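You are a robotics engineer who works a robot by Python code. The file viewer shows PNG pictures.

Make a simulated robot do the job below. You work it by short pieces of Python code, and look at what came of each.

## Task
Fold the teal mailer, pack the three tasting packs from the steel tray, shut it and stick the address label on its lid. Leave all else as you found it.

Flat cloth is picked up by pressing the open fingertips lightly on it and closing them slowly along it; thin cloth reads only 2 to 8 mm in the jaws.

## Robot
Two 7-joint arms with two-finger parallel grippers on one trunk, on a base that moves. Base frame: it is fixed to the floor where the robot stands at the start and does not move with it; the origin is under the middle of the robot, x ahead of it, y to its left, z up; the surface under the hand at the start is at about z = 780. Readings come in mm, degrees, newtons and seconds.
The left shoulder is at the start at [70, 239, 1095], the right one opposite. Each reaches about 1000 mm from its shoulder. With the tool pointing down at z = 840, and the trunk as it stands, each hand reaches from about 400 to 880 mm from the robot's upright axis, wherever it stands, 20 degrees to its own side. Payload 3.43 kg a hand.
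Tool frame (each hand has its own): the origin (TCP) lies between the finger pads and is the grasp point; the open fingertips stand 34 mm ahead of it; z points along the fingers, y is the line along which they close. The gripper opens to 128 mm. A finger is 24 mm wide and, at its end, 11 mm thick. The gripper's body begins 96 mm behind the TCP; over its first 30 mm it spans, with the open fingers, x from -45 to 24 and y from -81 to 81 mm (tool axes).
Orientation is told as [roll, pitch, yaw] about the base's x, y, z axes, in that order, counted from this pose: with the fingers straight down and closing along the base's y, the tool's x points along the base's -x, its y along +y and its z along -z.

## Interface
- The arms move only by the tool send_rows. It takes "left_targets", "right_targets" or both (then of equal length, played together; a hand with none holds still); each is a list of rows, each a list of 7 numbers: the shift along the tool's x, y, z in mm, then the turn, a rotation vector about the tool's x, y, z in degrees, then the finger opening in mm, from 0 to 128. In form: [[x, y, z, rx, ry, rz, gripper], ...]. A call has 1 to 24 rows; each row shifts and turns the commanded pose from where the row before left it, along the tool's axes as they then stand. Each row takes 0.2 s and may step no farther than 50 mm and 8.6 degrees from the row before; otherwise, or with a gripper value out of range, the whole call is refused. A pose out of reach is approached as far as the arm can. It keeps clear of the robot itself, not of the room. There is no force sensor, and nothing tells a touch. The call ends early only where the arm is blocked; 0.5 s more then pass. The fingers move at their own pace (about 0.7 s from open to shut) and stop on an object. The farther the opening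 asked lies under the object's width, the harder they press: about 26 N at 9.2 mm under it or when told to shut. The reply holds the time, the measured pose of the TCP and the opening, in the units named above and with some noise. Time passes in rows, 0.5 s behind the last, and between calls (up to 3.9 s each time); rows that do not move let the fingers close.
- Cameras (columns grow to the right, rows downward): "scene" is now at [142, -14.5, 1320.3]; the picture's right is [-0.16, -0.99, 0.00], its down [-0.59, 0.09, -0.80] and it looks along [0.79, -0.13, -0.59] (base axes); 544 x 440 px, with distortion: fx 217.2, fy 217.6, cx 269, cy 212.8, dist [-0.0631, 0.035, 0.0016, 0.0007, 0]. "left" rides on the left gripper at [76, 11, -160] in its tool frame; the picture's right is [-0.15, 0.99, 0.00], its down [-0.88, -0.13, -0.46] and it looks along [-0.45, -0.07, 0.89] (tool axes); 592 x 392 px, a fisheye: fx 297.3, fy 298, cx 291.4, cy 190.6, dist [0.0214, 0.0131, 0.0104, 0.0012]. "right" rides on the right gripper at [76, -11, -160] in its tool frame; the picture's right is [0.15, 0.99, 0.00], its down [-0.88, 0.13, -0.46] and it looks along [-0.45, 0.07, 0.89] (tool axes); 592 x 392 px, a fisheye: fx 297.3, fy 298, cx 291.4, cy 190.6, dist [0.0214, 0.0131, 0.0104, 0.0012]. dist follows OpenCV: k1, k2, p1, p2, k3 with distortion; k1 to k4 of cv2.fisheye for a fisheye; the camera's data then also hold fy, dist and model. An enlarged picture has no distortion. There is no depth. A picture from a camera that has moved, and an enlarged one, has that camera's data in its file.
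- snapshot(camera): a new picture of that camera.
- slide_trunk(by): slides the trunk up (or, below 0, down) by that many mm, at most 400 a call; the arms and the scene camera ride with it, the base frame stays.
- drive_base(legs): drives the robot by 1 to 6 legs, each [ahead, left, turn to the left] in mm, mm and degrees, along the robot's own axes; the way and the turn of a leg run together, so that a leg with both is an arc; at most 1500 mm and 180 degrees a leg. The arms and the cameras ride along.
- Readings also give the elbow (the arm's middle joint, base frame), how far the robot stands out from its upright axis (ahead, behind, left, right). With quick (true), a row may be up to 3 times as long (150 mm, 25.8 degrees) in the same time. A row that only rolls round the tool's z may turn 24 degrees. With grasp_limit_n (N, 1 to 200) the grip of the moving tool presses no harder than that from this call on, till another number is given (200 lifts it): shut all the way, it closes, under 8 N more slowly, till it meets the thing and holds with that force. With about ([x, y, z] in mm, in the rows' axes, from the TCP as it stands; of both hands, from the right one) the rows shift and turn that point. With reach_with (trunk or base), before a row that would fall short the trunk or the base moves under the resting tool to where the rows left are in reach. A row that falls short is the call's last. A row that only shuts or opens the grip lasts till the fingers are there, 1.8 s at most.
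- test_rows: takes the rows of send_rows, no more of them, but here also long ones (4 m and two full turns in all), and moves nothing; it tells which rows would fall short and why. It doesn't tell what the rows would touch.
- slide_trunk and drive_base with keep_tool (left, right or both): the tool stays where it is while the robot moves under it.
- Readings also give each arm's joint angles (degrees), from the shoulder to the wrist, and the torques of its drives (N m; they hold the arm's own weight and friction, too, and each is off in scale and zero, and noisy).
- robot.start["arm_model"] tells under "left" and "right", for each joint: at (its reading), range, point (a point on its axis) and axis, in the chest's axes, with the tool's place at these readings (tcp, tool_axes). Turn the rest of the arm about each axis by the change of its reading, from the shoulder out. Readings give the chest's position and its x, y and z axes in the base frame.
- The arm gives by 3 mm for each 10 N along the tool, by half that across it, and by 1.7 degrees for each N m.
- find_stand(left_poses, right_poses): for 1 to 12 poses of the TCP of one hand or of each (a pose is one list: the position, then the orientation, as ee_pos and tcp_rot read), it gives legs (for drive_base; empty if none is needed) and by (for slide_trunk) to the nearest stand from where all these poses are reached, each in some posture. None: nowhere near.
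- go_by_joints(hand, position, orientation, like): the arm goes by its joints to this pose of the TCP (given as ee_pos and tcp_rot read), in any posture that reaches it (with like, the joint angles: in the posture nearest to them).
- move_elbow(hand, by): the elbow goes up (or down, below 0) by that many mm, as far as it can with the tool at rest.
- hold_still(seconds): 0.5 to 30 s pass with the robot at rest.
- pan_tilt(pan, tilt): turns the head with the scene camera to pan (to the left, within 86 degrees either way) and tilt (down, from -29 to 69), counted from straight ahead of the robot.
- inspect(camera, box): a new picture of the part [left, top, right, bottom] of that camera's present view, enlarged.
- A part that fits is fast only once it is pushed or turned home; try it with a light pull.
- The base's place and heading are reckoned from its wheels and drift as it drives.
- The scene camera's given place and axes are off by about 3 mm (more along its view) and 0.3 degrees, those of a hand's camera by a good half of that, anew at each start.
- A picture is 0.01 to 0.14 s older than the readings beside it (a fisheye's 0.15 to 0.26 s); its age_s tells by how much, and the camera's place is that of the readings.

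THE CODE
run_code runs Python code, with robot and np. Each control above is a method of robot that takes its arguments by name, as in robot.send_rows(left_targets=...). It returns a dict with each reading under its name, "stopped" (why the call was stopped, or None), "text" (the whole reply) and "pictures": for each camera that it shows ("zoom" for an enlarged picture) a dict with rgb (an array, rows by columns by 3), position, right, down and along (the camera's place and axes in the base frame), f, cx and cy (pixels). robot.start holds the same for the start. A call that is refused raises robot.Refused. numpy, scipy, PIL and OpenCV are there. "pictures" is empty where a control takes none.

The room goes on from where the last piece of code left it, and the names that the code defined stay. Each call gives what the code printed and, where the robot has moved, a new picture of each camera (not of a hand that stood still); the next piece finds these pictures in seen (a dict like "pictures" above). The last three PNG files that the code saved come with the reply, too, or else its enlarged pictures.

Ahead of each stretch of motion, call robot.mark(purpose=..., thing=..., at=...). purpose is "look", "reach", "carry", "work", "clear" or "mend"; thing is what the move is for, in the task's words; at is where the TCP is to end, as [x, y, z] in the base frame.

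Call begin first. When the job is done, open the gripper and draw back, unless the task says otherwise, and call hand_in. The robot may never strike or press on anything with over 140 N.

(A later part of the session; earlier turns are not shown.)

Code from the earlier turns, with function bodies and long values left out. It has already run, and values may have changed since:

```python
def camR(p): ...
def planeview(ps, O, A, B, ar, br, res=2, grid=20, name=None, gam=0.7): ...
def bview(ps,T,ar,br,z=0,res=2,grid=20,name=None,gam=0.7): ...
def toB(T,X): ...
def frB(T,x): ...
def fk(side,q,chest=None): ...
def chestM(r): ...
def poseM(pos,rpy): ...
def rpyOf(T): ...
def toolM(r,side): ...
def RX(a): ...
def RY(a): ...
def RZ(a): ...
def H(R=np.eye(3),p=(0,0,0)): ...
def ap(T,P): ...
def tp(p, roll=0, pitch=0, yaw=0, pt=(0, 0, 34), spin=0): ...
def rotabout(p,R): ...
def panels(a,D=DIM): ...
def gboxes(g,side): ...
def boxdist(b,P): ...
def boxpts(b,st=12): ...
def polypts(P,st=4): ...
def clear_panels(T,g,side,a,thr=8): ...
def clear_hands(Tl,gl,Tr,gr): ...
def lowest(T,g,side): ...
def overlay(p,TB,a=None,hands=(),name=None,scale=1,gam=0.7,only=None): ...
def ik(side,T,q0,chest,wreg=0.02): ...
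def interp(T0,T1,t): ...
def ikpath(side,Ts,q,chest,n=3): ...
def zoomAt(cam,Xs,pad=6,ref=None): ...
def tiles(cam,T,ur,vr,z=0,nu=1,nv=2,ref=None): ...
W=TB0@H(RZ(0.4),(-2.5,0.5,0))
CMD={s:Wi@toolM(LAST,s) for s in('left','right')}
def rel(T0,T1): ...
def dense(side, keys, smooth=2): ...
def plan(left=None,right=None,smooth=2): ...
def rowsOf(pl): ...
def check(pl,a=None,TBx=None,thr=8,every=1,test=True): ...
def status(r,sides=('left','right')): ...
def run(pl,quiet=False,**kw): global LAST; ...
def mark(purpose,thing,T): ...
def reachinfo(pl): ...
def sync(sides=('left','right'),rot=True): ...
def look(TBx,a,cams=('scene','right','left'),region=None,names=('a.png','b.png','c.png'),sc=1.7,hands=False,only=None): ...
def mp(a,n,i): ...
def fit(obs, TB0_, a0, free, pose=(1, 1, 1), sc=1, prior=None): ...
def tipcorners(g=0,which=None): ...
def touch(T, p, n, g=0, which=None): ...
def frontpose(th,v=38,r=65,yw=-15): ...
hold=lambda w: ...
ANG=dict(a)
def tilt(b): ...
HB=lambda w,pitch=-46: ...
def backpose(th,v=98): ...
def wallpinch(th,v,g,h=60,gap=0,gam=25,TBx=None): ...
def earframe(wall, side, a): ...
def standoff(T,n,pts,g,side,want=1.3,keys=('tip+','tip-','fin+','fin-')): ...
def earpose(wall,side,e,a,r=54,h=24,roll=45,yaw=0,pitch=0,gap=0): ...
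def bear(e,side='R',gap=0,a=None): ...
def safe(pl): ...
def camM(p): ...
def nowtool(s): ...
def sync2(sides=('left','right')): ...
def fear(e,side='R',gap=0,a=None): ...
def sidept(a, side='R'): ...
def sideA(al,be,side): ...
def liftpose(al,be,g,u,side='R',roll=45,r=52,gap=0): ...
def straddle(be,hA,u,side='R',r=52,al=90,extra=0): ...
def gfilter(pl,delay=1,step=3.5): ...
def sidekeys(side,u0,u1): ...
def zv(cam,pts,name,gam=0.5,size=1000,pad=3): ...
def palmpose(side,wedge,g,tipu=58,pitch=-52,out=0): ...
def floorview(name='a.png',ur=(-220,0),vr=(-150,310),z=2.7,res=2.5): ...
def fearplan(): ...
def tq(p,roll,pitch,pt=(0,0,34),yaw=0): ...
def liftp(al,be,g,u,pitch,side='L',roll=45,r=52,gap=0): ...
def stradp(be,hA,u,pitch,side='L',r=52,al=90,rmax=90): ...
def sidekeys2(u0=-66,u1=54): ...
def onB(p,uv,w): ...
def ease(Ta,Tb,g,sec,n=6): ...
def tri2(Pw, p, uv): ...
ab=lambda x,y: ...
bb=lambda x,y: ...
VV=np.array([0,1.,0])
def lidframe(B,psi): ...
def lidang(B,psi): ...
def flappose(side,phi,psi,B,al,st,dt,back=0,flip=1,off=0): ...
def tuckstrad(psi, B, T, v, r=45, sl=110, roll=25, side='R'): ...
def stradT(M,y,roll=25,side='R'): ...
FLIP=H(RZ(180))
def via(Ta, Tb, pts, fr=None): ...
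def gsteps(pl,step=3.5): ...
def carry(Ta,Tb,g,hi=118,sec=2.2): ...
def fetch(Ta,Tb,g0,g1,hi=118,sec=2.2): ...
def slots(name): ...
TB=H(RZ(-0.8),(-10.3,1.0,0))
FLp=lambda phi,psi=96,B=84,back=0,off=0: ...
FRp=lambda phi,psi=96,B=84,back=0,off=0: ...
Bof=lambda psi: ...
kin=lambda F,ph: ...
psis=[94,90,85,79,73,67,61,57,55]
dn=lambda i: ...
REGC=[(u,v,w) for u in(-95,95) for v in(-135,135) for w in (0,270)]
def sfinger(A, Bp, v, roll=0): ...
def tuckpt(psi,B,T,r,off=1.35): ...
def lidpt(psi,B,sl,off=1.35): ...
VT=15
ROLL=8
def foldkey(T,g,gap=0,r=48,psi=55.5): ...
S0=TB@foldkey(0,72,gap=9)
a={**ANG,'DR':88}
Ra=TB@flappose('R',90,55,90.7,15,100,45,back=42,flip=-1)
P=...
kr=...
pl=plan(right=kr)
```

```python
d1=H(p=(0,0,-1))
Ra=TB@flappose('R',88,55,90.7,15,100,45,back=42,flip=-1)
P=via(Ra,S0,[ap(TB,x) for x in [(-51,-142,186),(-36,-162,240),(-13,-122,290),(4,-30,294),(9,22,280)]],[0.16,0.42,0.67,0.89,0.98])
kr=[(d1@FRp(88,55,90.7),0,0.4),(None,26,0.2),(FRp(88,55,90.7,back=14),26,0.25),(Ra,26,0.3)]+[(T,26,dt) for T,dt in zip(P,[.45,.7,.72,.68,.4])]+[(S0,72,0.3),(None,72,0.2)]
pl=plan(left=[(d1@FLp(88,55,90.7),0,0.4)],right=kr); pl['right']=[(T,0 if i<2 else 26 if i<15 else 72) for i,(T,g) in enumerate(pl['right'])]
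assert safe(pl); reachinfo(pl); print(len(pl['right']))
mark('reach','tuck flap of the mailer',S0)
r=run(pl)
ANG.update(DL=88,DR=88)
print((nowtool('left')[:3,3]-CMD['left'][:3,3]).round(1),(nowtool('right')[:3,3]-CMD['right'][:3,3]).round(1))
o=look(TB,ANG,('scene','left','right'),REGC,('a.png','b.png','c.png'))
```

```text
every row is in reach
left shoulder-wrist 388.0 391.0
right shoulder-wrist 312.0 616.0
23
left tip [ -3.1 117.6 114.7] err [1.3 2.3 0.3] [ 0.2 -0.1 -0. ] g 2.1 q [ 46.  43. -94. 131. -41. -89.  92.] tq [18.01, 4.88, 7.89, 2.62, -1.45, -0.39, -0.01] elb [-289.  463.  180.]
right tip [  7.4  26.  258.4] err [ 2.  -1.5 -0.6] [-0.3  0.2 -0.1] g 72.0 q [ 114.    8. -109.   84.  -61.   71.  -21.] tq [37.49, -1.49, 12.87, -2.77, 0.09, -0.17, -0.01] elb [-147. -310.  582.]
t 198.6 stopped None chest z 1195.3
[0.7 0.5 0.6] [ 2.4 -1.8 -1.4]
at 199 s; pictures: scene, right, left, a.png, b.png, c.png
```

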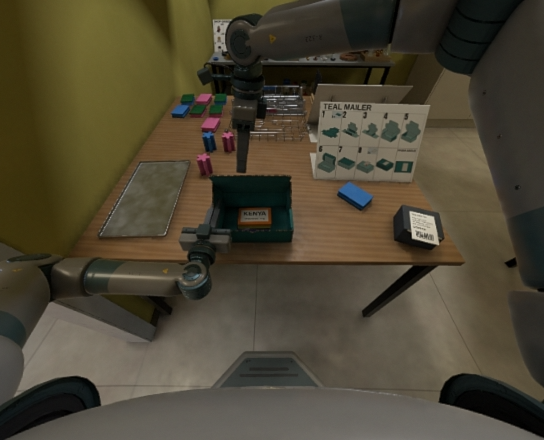

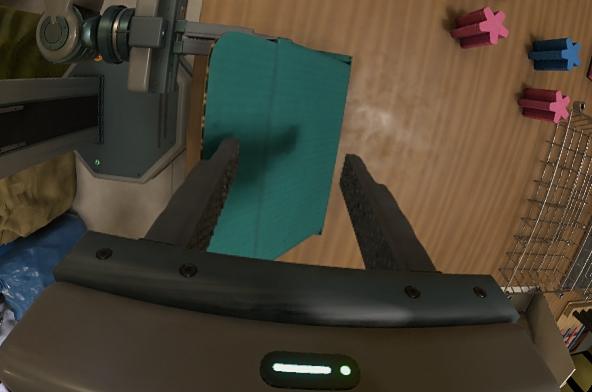

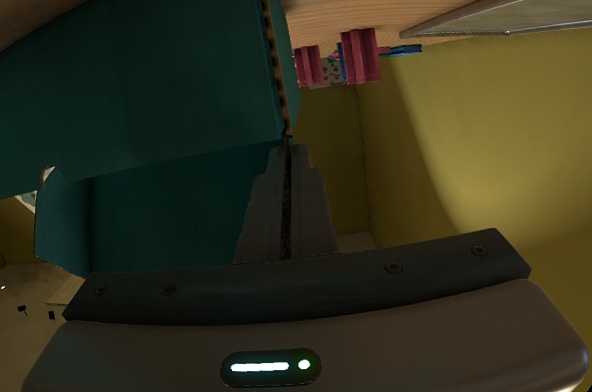

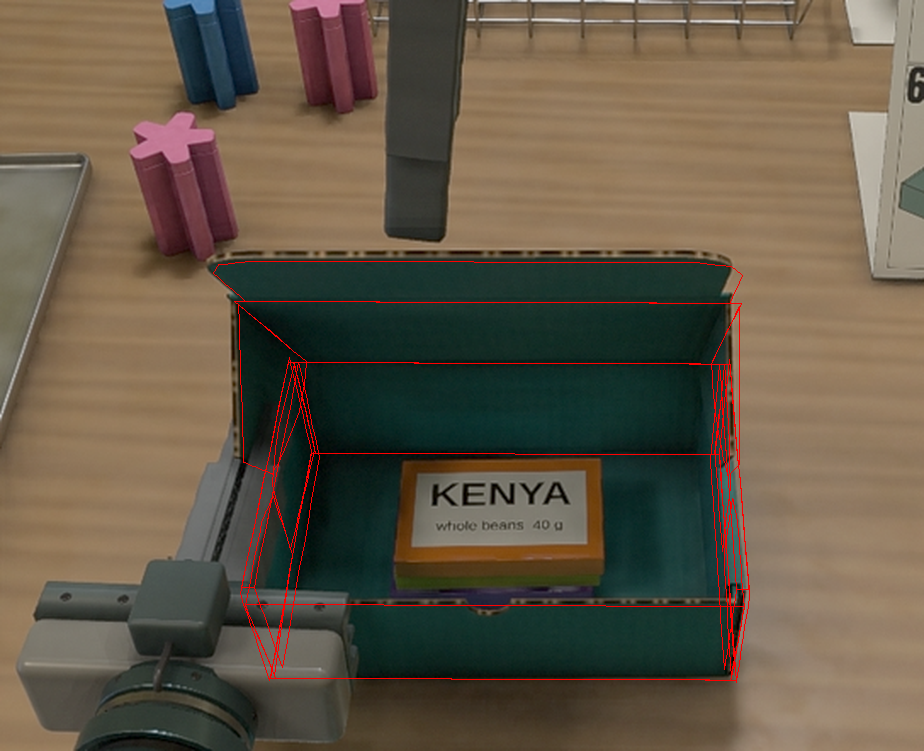

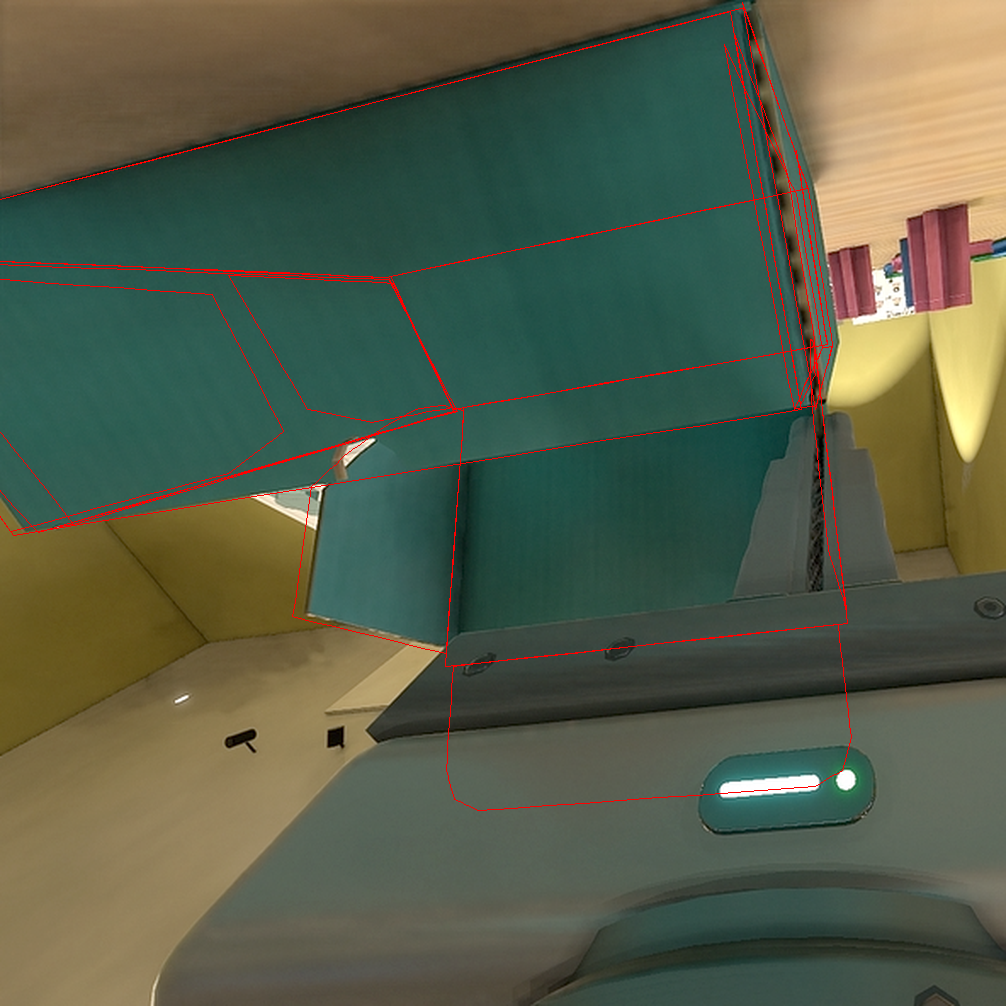

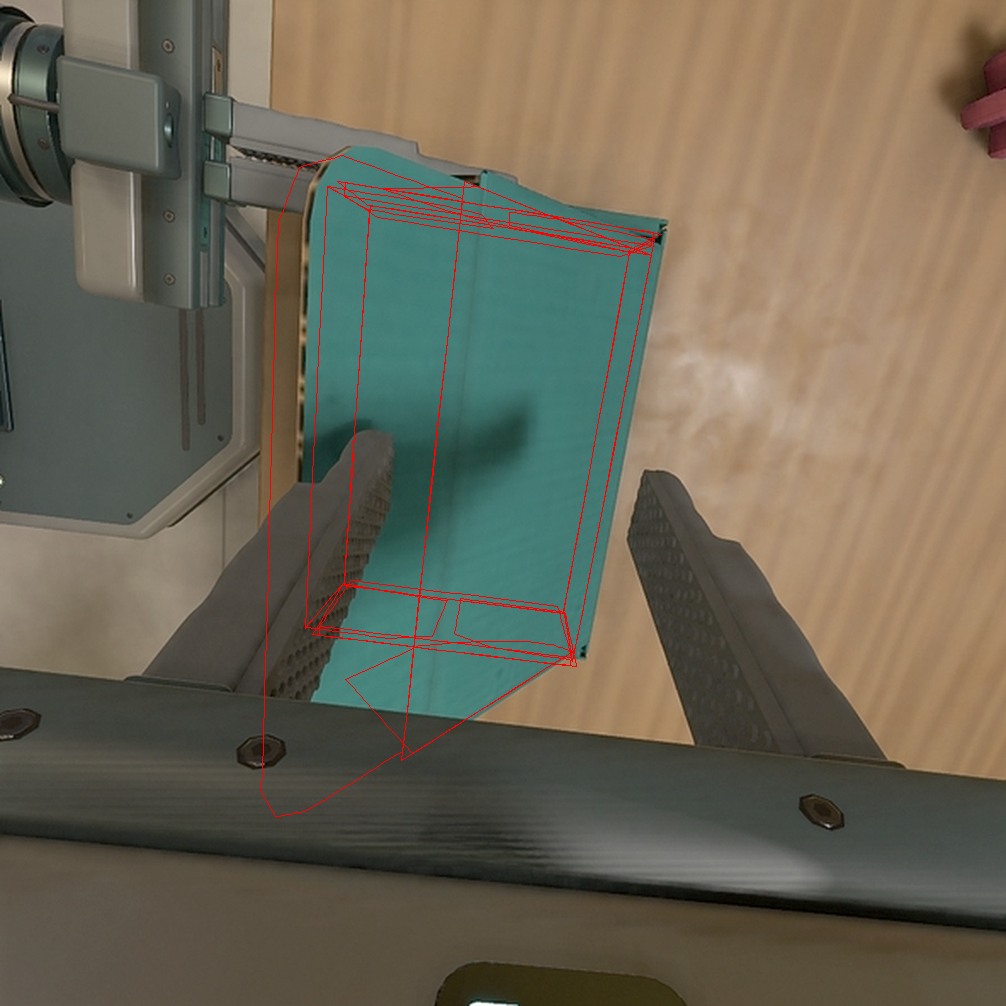

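```python
obs=[(o['right'],('lid',2),(484,173)),(o['right'],('B',2),(664,228)),(o['right'],('B',1),(585,656)),(o['right'],('T',5),(351,148)),
     (o['scene'],('lid',2),(230,297)),(o['scene'],('lid',1),(731,297)),(o['scene'],('F',1),(738,602)),(o['scene'],('F',0),(730,677)),(o['scene'],('DL',6),(235,458)),(o['scene'],('DR',6),(733,458)),
     (o['left'],('DR',6),(306,615)),(o['left'],('F',2),(806,407))]
T_,a_=fit([x for i,x in enumerate(obs) if i!=3],TB,ANG,['B','lid','F','DL','DR'],sc=1.7)
print('psi',180-a_['B']-a_['lid'])
T2,a2=T_,a_
overlay(o['right'],W@T_,a_,(),'a.png',1.7); overlay(o['scene'],W@T_,a_,(),'b.png',1.7)
p=zv('scene',[(-50,-95,70),(80,-130,70),(-50,-130,150),(80,-95,150)],'c.png',gam=0.4)
```

```text
pose [-9.7  4.1  0. ] yaw -0.3 {'B': 87.8, 'lid': 37.3, 'F': 85.5, 'DL': 86.6, 'DR': 87.4} res [2.7 2.  1.7 0.7 1.3 0.4 2.4 0.7 1.3 3.2 1.3]
psi 54.947369157501825
at 199 s; pictures: a.png, b.png, c.png
```

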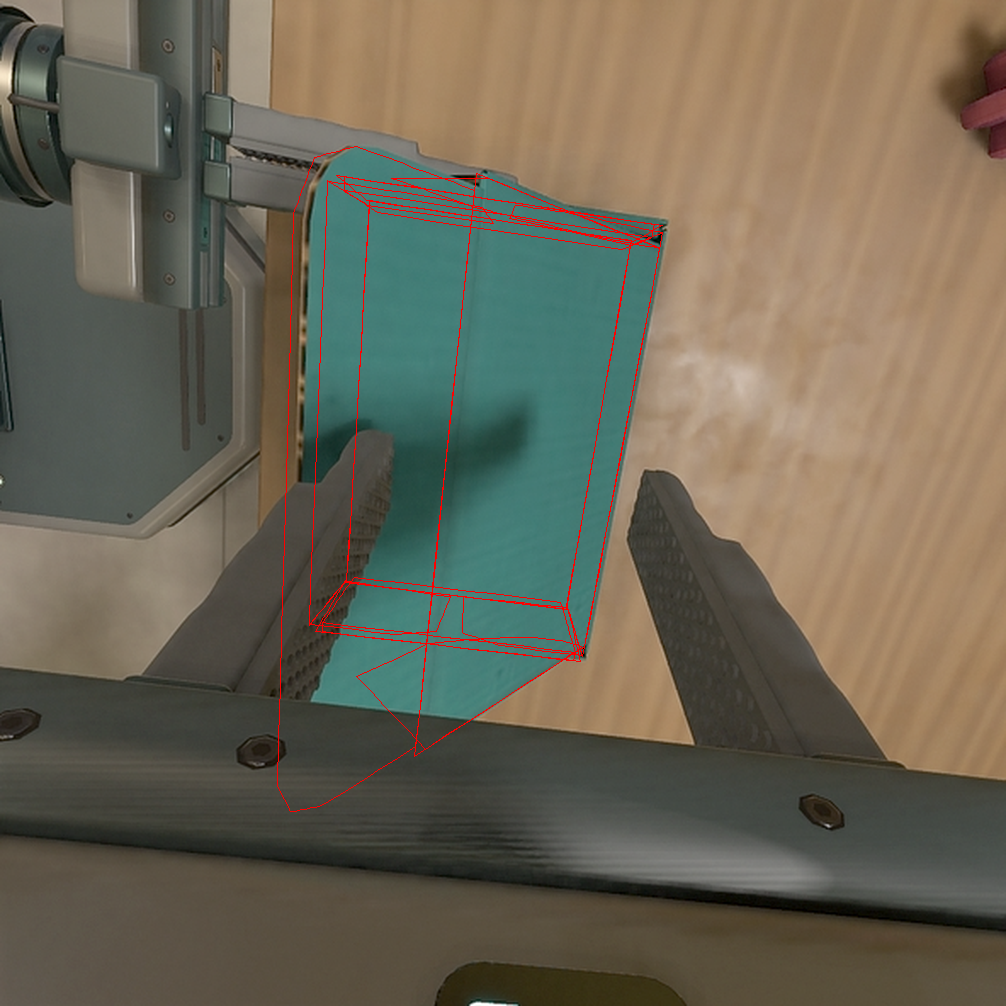

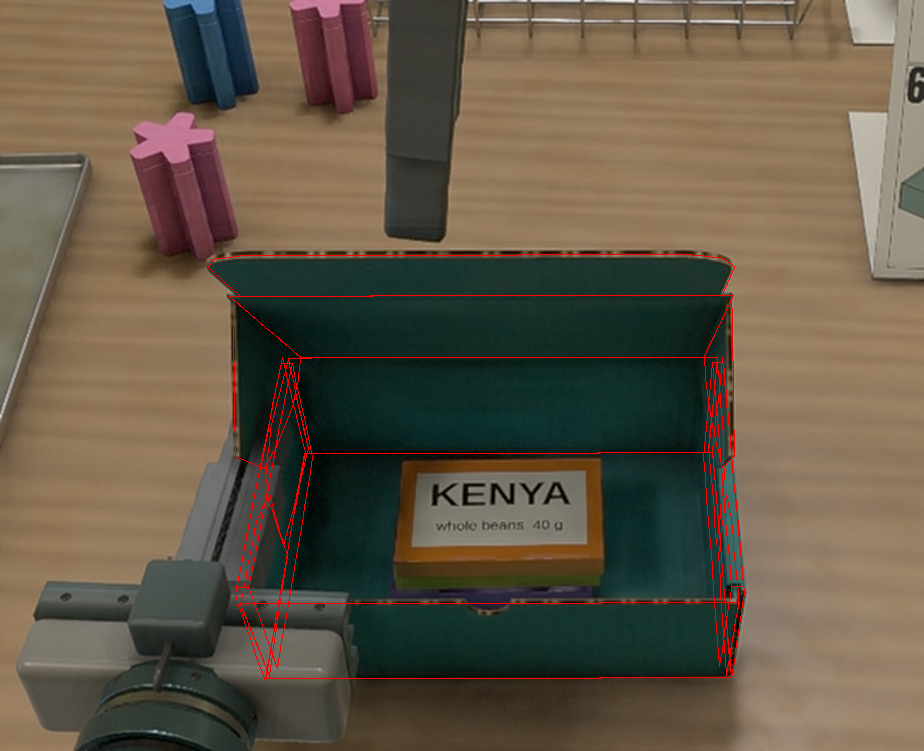

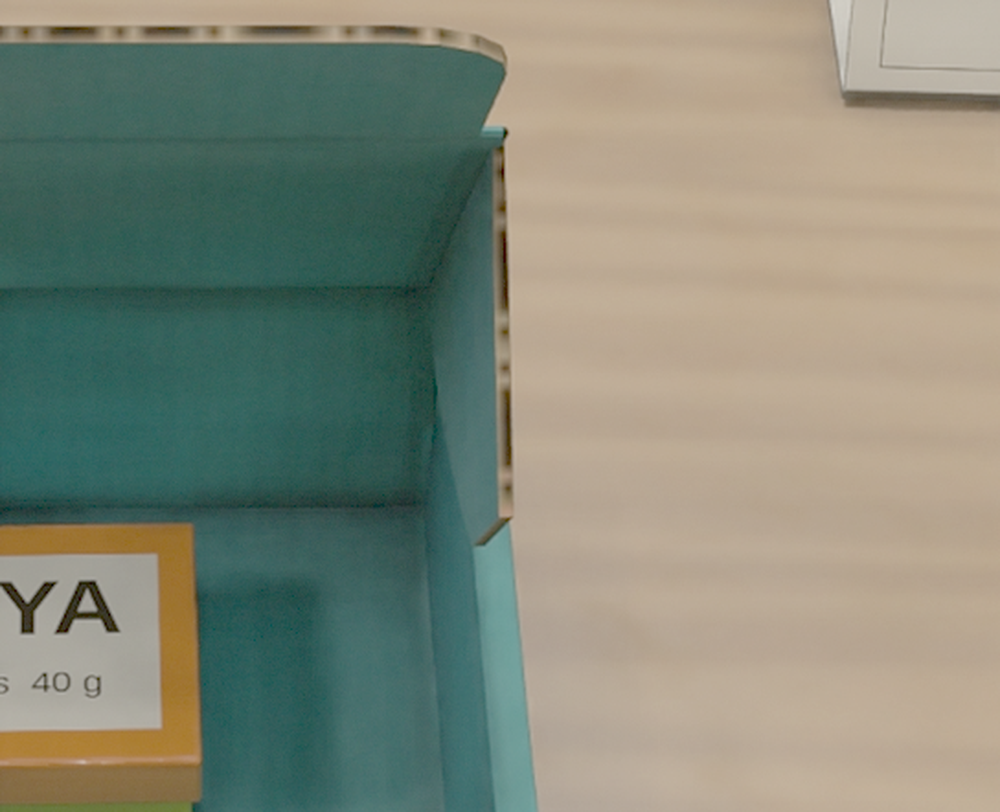

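```python
TB=T_; ANG.update(a_); BB=88; PS=56; ANG.update(lidang(BB,PS)); ANG.update(DL=87.5,DR=87.5)
sync2(('right',))
def foldkey(T,g,gap=0,r=48):
    P=tuckpt(PS,BB,T,r+np.interp(T,[25,50],[6,0]),1.35+gap); A=P+np.array([np.interp(T,[42,68],[11,0]),0,0])
    return sfinger(A,A+np.array([g,0,0]),VT,ROLL)[0]
A=tuckpt(PS,BB,108,47); sl=155-(lidpt(PS,BB,155)[2]-A[2])/np.sin(np.radians(PS)); Bp=lidpt(PS,BB,sl); KF,gF=sfinger(A,Bp,VT,ROLL); print(sl,gF)
keys=[(foldkey(0,72),72,0.25)]+[(foldkey(T,72),72,0.2) for T in (12,26,40,54,68,80,90)]+[(foldkey(98,66),66,0.2),(foldkey(104,60),60,0.2),(KF,gF-1,0.25),(KF,gF-1,0.2)]
pl=gfilter(plan(right=[(TB@T,g,dt) for T,g,dt in keys])); print([round(g,1) for T,g in pl['right']])
pl['right'][-1]=(pl['right'][-1][0],pl['right'][-2][1])
assert safe(pl)
mark('work','tuck flap of the mailer',TB@KF)
r=run(pl)
ANG.update(T=106)
print((nowtool('left')[:3,3]-CMD['left'][:3,3]).round(1),(nowtool('right')[:3,3]-CMD['right'][:3,3]).round(1))
REGC=[(u,v,w) for u in(-95,95) for v in(-135,135) for w in (0,215)]
o=look(TB,ANG,('scene','left','right'),REGC,('a.png','b.png','c.png'))
```

```text
110.41785550972973 56.04912340109091
[72, 72, 72, 72, 72, 72, 72, 72, 72, 72, 63.8, 58.7, 55.0, 55.0]
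every row is in reach
left tip [ -2.5 117.5 114.1] err [ 1.9  2.  -0.3] [ 0.2 -0.1  0.3] g 2.1 q [ 46.  43. -94. 131. -42. -89.  92.] tq [19.24, 4.67, 9.81, 6.89, -2.46, 0.39, 0.08] elb [-289.  463.  180.]
right tip [-19.2  32.2 175.6] err [-3.   1.3  2.4] [-0.2  0.1  0.1] g 55.8 q [ 110.    7. -114.   91.  -67.   62.  -15.] tq [33.33, -1.92, 10.43, -1.5, -0.09, -0.4, 0.11] elb [-132. -308.  552.]
t 202.0 stopped None chest z 1195.5
[0.8 1.  0.5] [-2.8  1.9  2.7]
at 202 s; pictures: scene, right, a.png, b.png, c.png
```

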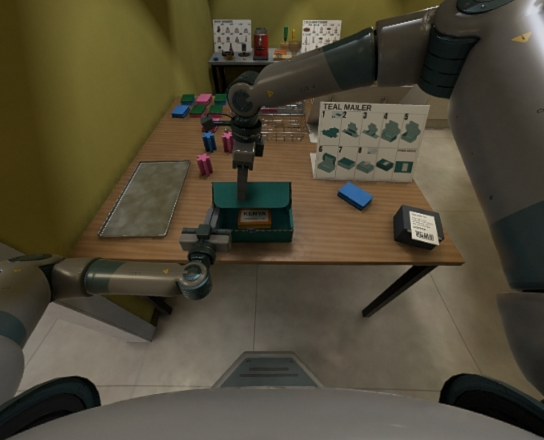

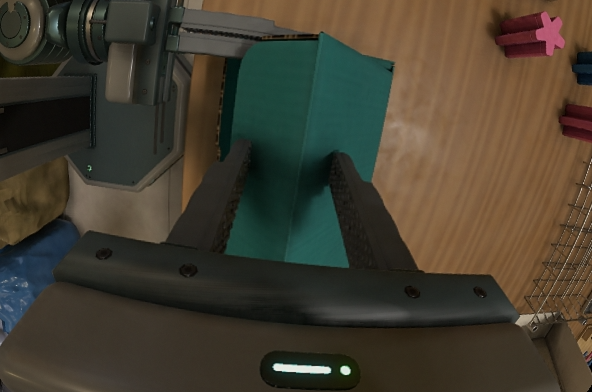

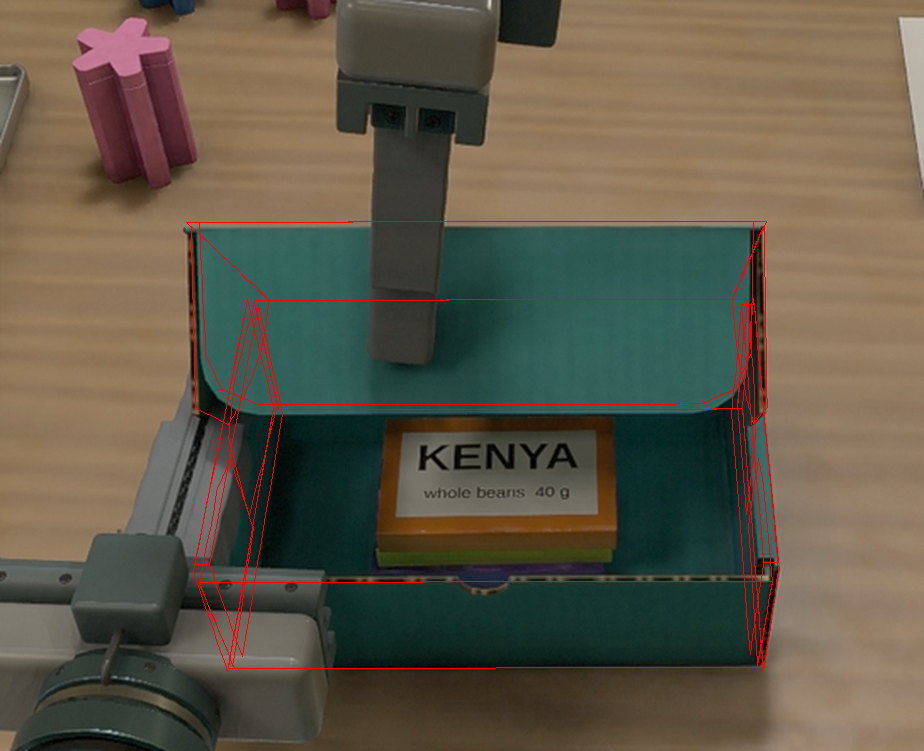

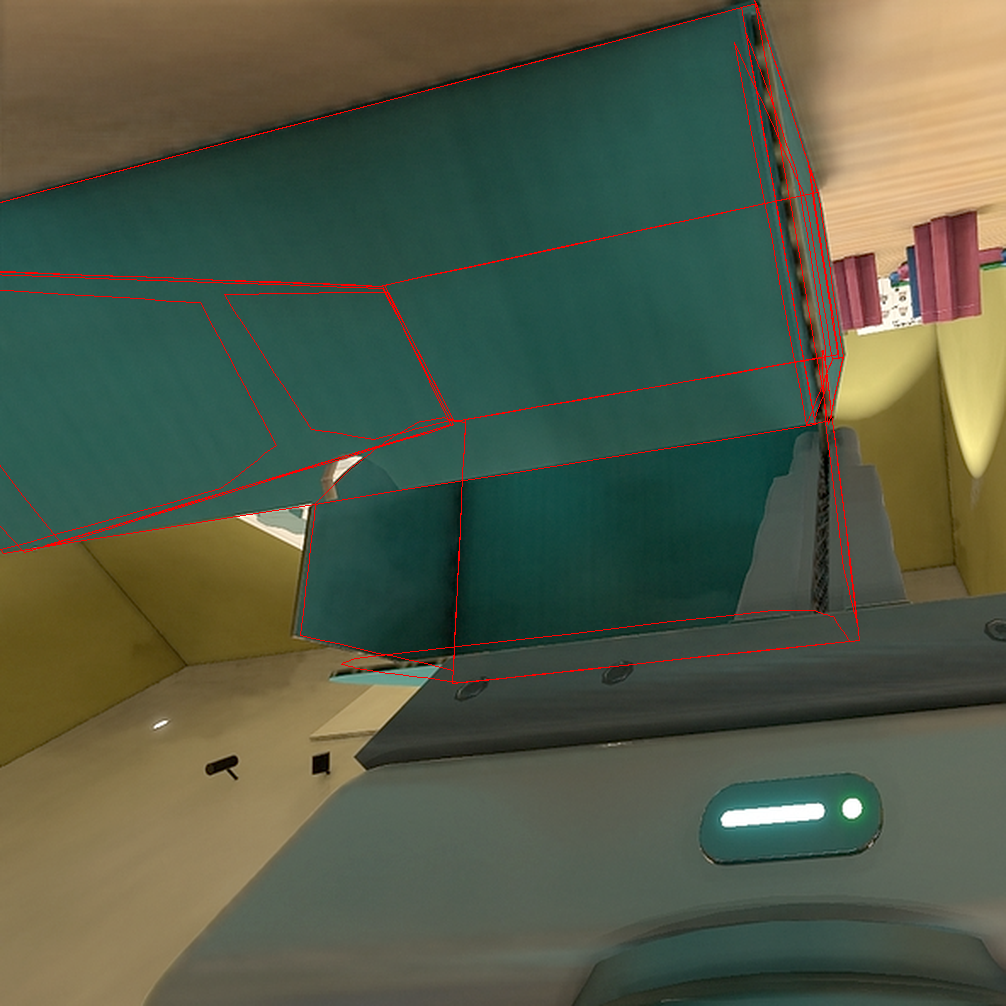

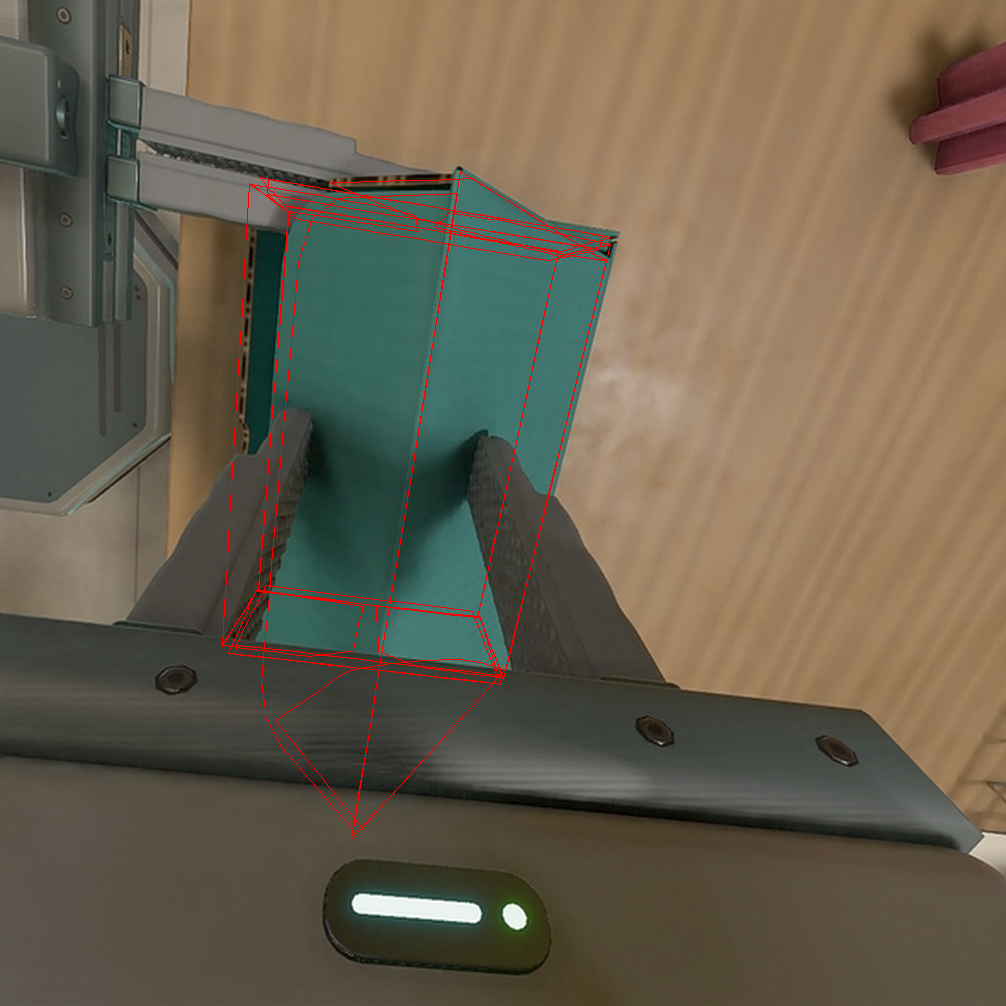

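```python
PS=55.3; ANG.update(lidang(BB,PS))
def lidpush(psi,B,sl=66,v=28,gap=0,roll=-42,pitch=0):
    Hh,s,d=lidframe(B,psi); P=Hh+sl*s+v*VV-(1.35+gap)*d
    return touch(tp(P,roll,pitch,pt=(12,11,34)),P,-d,0)
KF2=H(p=(1.5,0,-3))@KF; g2=51.3
LP=TB@lidpush(PS,BB,gap=2)
L0=CMD['left']; Lb=L0@H(p=(0,0,-46))
P=via(Lb,LP,[ap(TB,x) for x in [(-40,150,126),(-5,172,150),(45,150,168),(66,85,166),(62,42,152)]],[0.1,0.38,0.68,0.9,1])
kl=[(None,0,0.4),(None,24,0.2),(L0@H(p=(0,0,-14)),24,0.22),(Lb,24,0.3)]+[(T,0,dt) for T,dt in zip(P,[.35,.7,.75,.55,.35])]+[(LP,0,0.35),(None,0,0.2)]
pl=plan(left=kl,right=[(TB@KF2,g2,0.4)]); pl['left']=[(T,0 if i<2 else 24 if i<8 else 0) for i,(T,g) in enumerate(pl['left'])]; pl['right']=[(T,g2) for T,g in pl['right']]
check({'left':pl['left']},ANG,TB,thr=16,test=False); check(pl); reachinfo(pl)
def rdown(psi,B): 
    H0=lidframe(BB,PS)[0]; H1=lidframe(B,psi)[0]
    return H(p=H1-H0)@rotabout(H0,RY(psi-PS))@KF2
for psi in (55,45,35,26,18):
    a={**ANG,**lidang(89.5,psi),'T':108}
    print(psi,ap(rdown(psi,89.5),(0,0,34)).round(),clear_hands(lidpush(psi,89.5),0,rdown(psi,89.5),g2),clear_panels(rdown(psi,89.5),g2,'right',a,15),clear_panels(lidpush(psi,89.5),0,'left',a,15))
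```

```text
left rows 22 max step 24.6 max turn 7.4
hands (15.3, 'tip-', 'tip+', 21)
  left 0 {'DL': ('tip+', -3.7)}
  left 1 {'DL': ('tip+', -3.7)}
  left 2 {'DL': ('tip+', 8.3)}
  left 3 {'DL': ('tip+', 8.3)}
  left 4 {'DL': ('tip+', 8.4)}
  left 5 {'DL': ('tip-', 6.8)}
  left 6 {'DL': ('tip-', 2.3)}
  left 7 {'DL': ('tip-', 14.9)}
  left 18 {'lid': ('tip+', 12.7)}
  left 19 {'lid': ('tip+', 7.9)}
  left 20 {'lid': ('tip+', 4.4)}
  left 21 {'lid': ('tip+', 4.0)}
left rows 22 max step 24.6 max turn 7.4
right rows 22 max step 1.7 max turn 0.0
hands (15.7, 'tip-', 'tip+', 21)
every row is in reach
left shoulder-wrist 312.0 591.0
right shoulder-wrist 589.0 590.0
55 [ -8.  27. 170.] (14.2, 'tip-', 'tip+') {'lid': ('tip+', 0.5), 'T': ('tip-', -2.1)} {'lid': ('tip+', 2.3)}
45 [-22.  27. 153.] (20.7, 'tip-', 'tip+') {'lid': ('tip+', 0.5), 'T': ('tip-', -2.1)} {'lid': ('tip+', 2.4)}
35 [-33.  27. 134.] (25.4, 'tip-', 'tip+') {'lid': ('tip+', 0.5), 'T': ('tip-', -2.1)} {'lid': ('tip+', 2.5)}
26 [-41.  27. 116.] (29.5, 'tip-', 'tip+') {'lid': ('tip+', 0.5), 'T': ('tip-', -2.1)} {'lid': ('tip+', 2.3)}
18 [-44.  27.  99.] (32.4, 'tip-', 'tip+') {'F': ('tip-', 7.9), 'lid': ('tip+', 0.5), 'T': ('tip-', -2.1)} {'lid': ('tip+', 2.1)}
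at 202 s; pictures: scene
```

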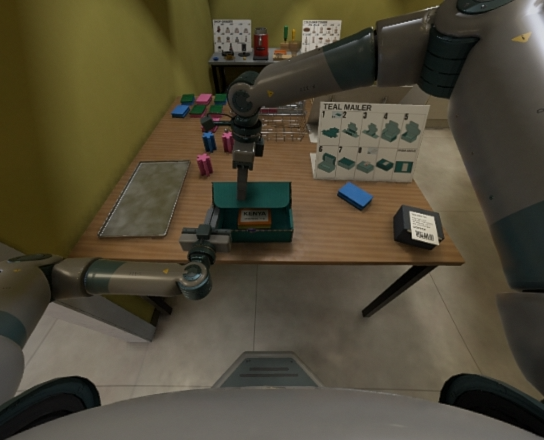

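```python
SL_=61
LP=TB@lidpush(PS,BB,sl=SL_,gap=2)
Lb=L0@H(p=(0,0,-50))
P=via(Lb,LP,[ap(TB,x) for x in [(-43,152,116),(14,176,136),(56,150,160),(70,85,160),(65,42,147)]],[0.08,0.38,0.68,0.9,1])
kl=[(None,0,0.4),(None,24,0.2),(L0@H(p=(0,0,-16)),24,0.22),(Lb,24,0.33)]+[(T,0,dt) for T,dt in zip(P,[.42,.72,.72,.55,.35])]+[(LP,0,0.3),(None,0,0.2)]
pl=plan(left=kl,right=[(TB@KF2,g2,0.4)]); pl['left']=[(T,0 if i<2 else 24 if i<8 else 0) for i,(T,g) in enumerate(pl['left'])]; pl['right']=[(T,g2) for T,g in pl['right']]
check({'left':pl['left']},ANG,TB,thr=12,test=False); reachinfo(pl); assert safe(pl)
mark('reach','lid of the mailer',LP)
r=run(pl)
ANG.update(T=106)
print((nowtool('left')[:3,3]-CMD['left'][:3,3]).round(1),(nowtool('right')[:3,3]-CMD['right'][:3,3]).round(1))
o=look(TB,ANG,('scene','left','right'),REGC,('a.png','b.png','c.png'))
```

```text
left rows 23 max step 23.5 max turn 7.4
hands (18.2, 'fin-', 'tip+', 22)
  left 0 {'DL': ('tip+', -3.7)}
  left 1 {'DL': ('tip+', -3.7)}
  left 2 {'DL': ('tip+', 8.3)}
  left 3 {'DL': ('tip+', 8.3)}
  left 4 {'DL': ('tip+', 8.4)}
  left 5 {'DL': ('tip+', 11.8)}
  left 6 {'DL': ('tip-', 5.5)}
  left 7 {'DL': ('tip-', 9.5)}
  left 20 {'lid': ('tip+', 7.9)}
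  left 21 {'lid': ('tip+', 4.4)}
  left 22 {'lid': ('tip+', 3.6)}
left shoulder-wrist 324.0 594.0
right shoulder-wrist 589.0 590.0
every row is in reach
left tip [ 53.   23.3 139.2] err [ 0.5 -0.2  0.4] [-0.3 -0.2 -0.2] g 0.0 q [ 82.  40. -89.  90. 115. -55.  40.] tq [27.77, 0.73, 12.16, -0.31, 0.1, 0.55, 0.0] elb [-184.  444.  367.]
right tip [-19.1  32.2 171.8] err [-4.5  1.2  1.6] [-0.1  0.   0.2] g 52.4 q [ 110.    7. -114.   91.  -67.   61.  -15.] tq [33.42, -0.22, 8.88, -2.37, -0.8, 0.04, -0.03] elb [-135. -306.  553.]
t 207.2 stopped None chest z 1195.2
[ 1.  -1.   1.1] [-4.9  1.   3.8]
at 207 s; pictures: scene, right, left, a.png, b.png, c.png
```

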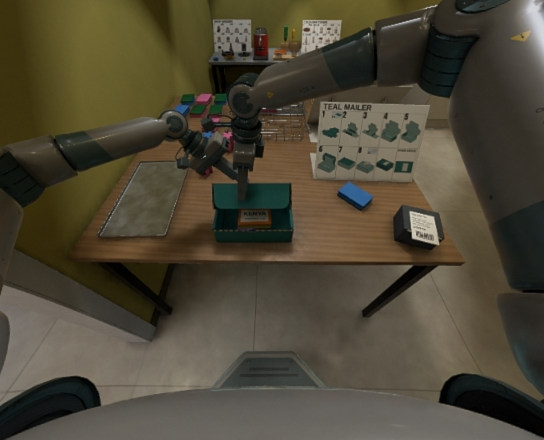

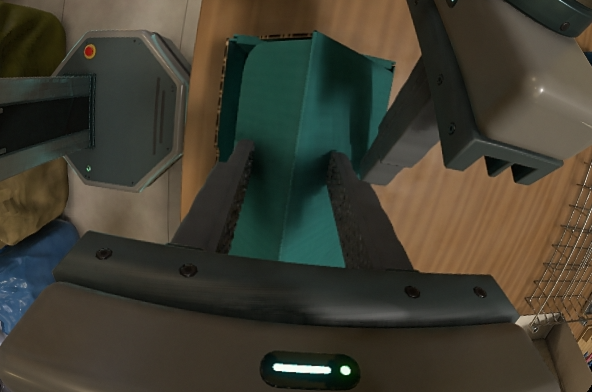

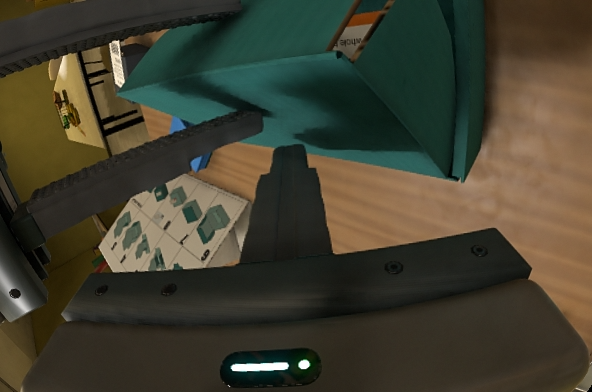

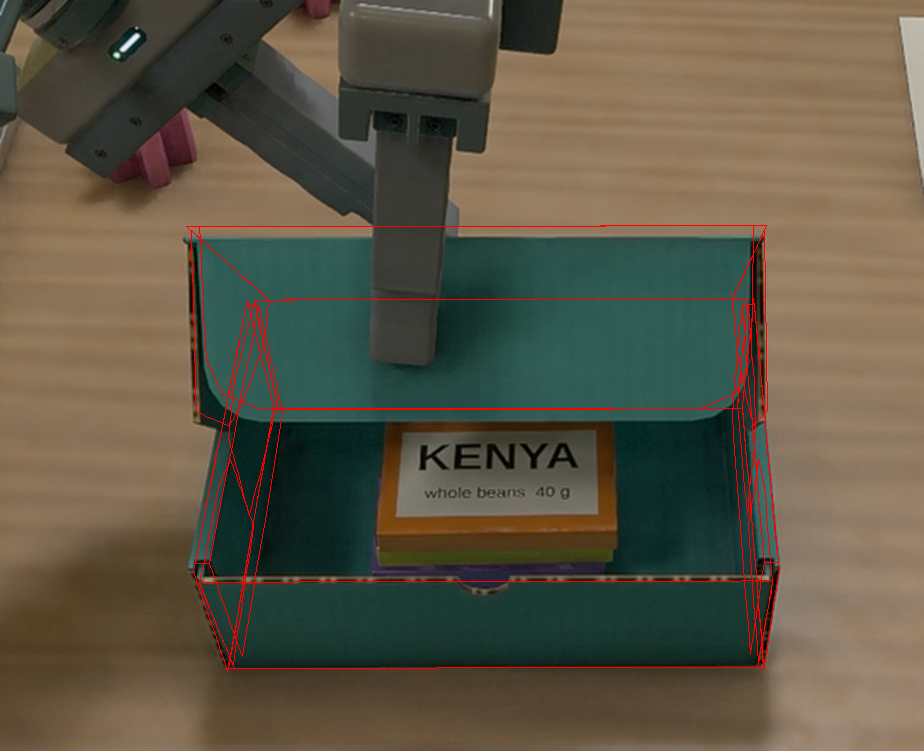

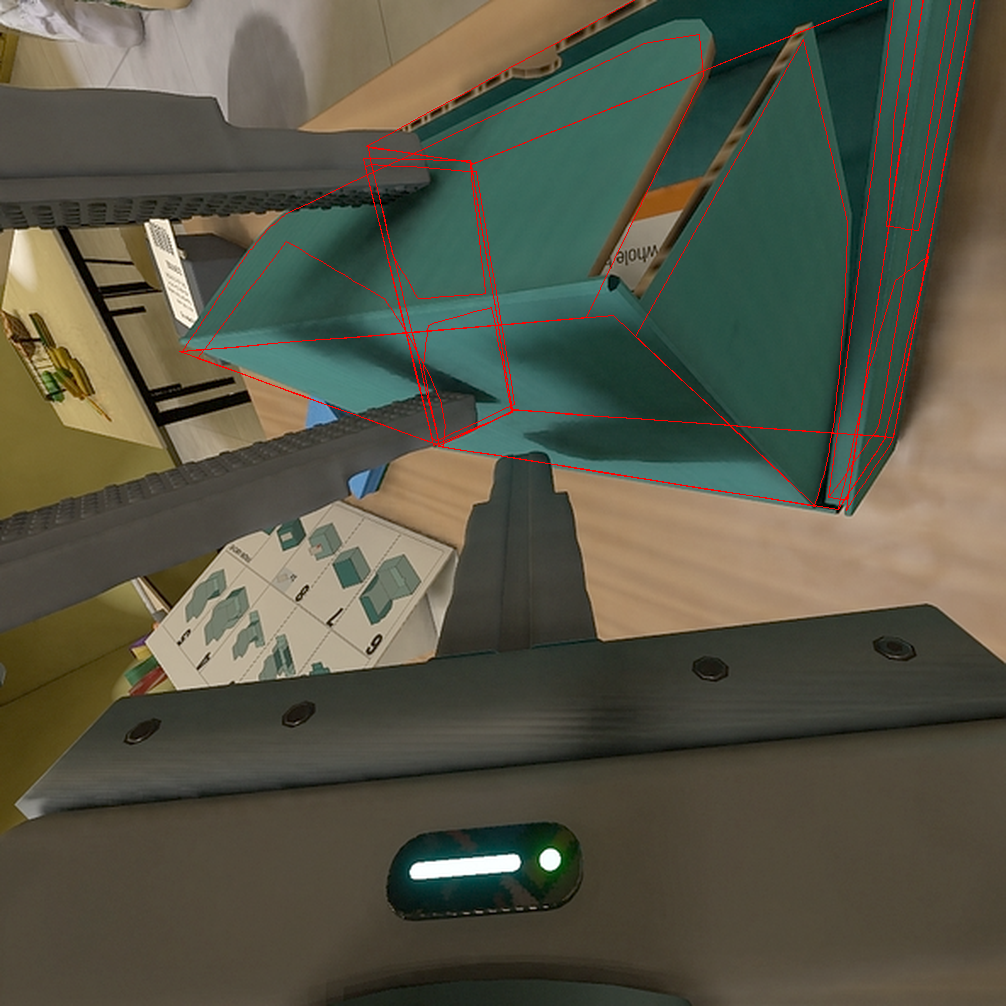

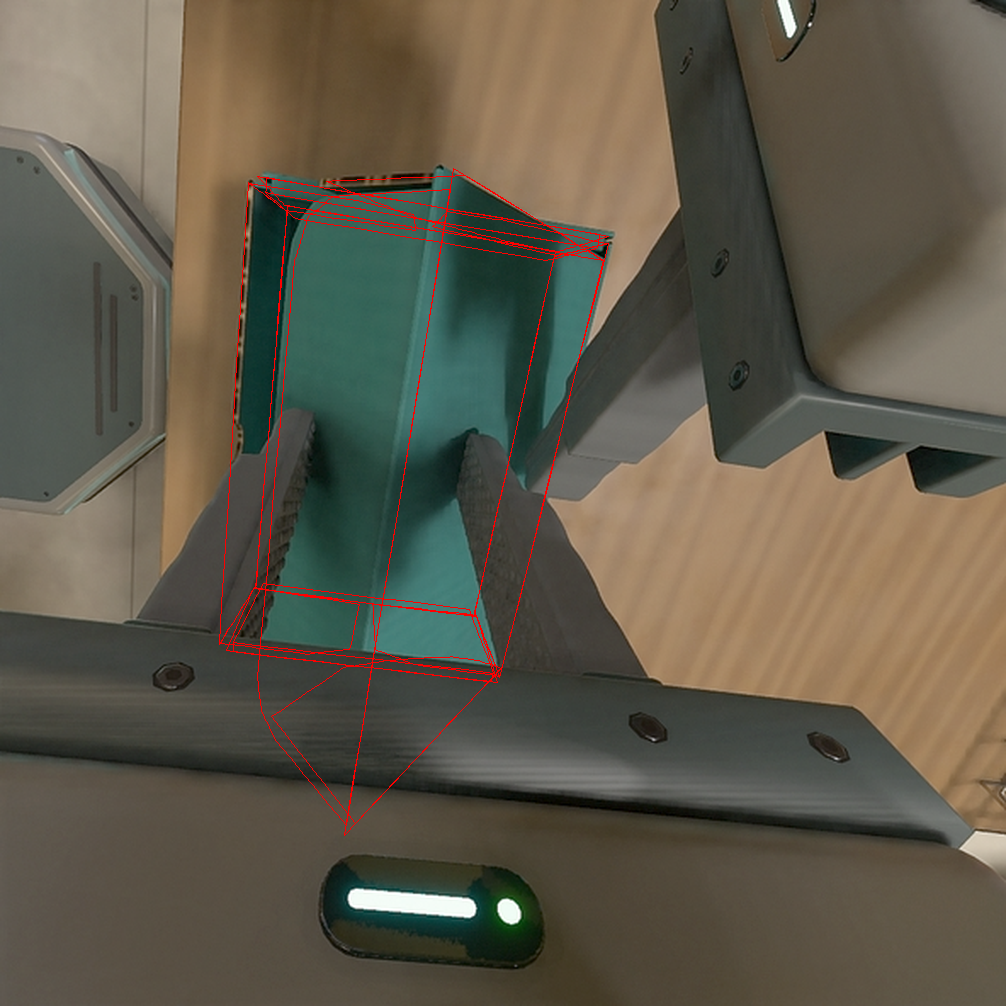

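```python
obs=[(o['left'],('lid',2),(613,284)),(o['left'],('DL',6),(805,29)),(o['left'],('B',2),(838,510)),(o['left'],('lid',1),(183,345)),(o['left'],('T',5),(704,27)),(o['left'],('T',4),(664,25)),
     (o['right'],('lid',2),(440,170)),(o['right'],('B',2),(608,243)),(o['right'],('F',2),(252,182)),
     (o['scene'],('lid',2),(186,240)),(o['scene'],('lid',1),(765,238)),(o['scene'],('F',0),(762,666)),(o['scene'],('F',3),(230,667)),(o['scene'],('T',4),(258,419)),(o['scene'],('T',3),(695,419))]
T_,a_=fit(obs,TB,ANG,['B','lid','F','T'],sc=1.7); print('psi',180-a_['B']-a_['lid'])
TB=T_; ANG.update(a_); BB=a_['B']; PS=180-a_['B']-a_['lid']
KF2=np.linalg.inv(TB)@CMD['right']
sync2(('left',))
ps=[PS-2,PS-5.5,PS-10,PS-14.5,PS-18.5,33.5,33]
Bf=lambda p: float(np.interp(p,[PS-10,PS],[max(BB,89.5),BB]))
kl=[(TB@lidpush(p,Bf(p),sl=SL_,gap=-min(2.0,0.8*(i+1))),0,0.2) for i,p in enumerate(ps)]+[(None,0,0.2)]
kr=[(TB@rdown(p,Bf(p)),g2,0.2) for p in ps]+[(None,g2,0.2)]
pl=plan(left=kl,right=kr); check(pl); assert safe(pl)
mark('work','lid of the mailer',kl[-2][0])
r=run(pl)
ANG.update(lidang(Bf(33),33))
print((nowtool('left')[:3,3]-CMD['left'][:3,3]).round(1),(nowtool('right')[:3,3]-CMD['right'][:3,3]).round(1))
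REGC=[(u,v,w) for u in(-95,95) for v in(-135,135) for w in (0,170)]
o=look(TB,ANG,('scene','left','right'),REGC,('a.png','b.png','c.png'))
```

```text
pose [-9.4  4.3  0. ] yaw -0.2 {'B': 88.1, 'lid': 38.4, 'F': 86.8, 'T': 105.9} res [1.4 1.3 0.2 1.4 1.  2.1 0.9 0.2 0.2 0.7 0.6 2.3 1.9 0.5 1.9]
psi 53.56260249086072
left rows 8 max step 7.9 max turn 0.1
right rows 8 max step 12.0 max turn 4.4
hands (17.5, 'tip-', 'tip+', 0)
every row is in reach
every row is in reach
left tip [ 32.5  24.6 121.5] err [1.2 1.  1.9] [-0.7 -0.6 -0.3] g 0.0 q [ 82.  42. -91.  95. 114. -51.  41.] tq [25.27, 1.49, 9.69, -1.46, -0.37, -0.44, -0.07] elb [-197.  457.  364.]
right tip [-45.5  32.1 133.4] err [-2.5  0.9 -0.4] [ 0.2 -0.  -0.1] g 52.1 q [ 117.    2. -125.  113. -103.   48.   25.] tq [32.51, -0.32, 9.27, -2.2, -0.48, 0.53, 0.01] elb [-147. -274.  594.]
t 209.2 stopped None chest z 1194.7
[-1.8 -0.   1.9] [-2.5  0.6  0.5]
at 209 s; pictures: scene, right, left, a.png, b.png, c.png
```

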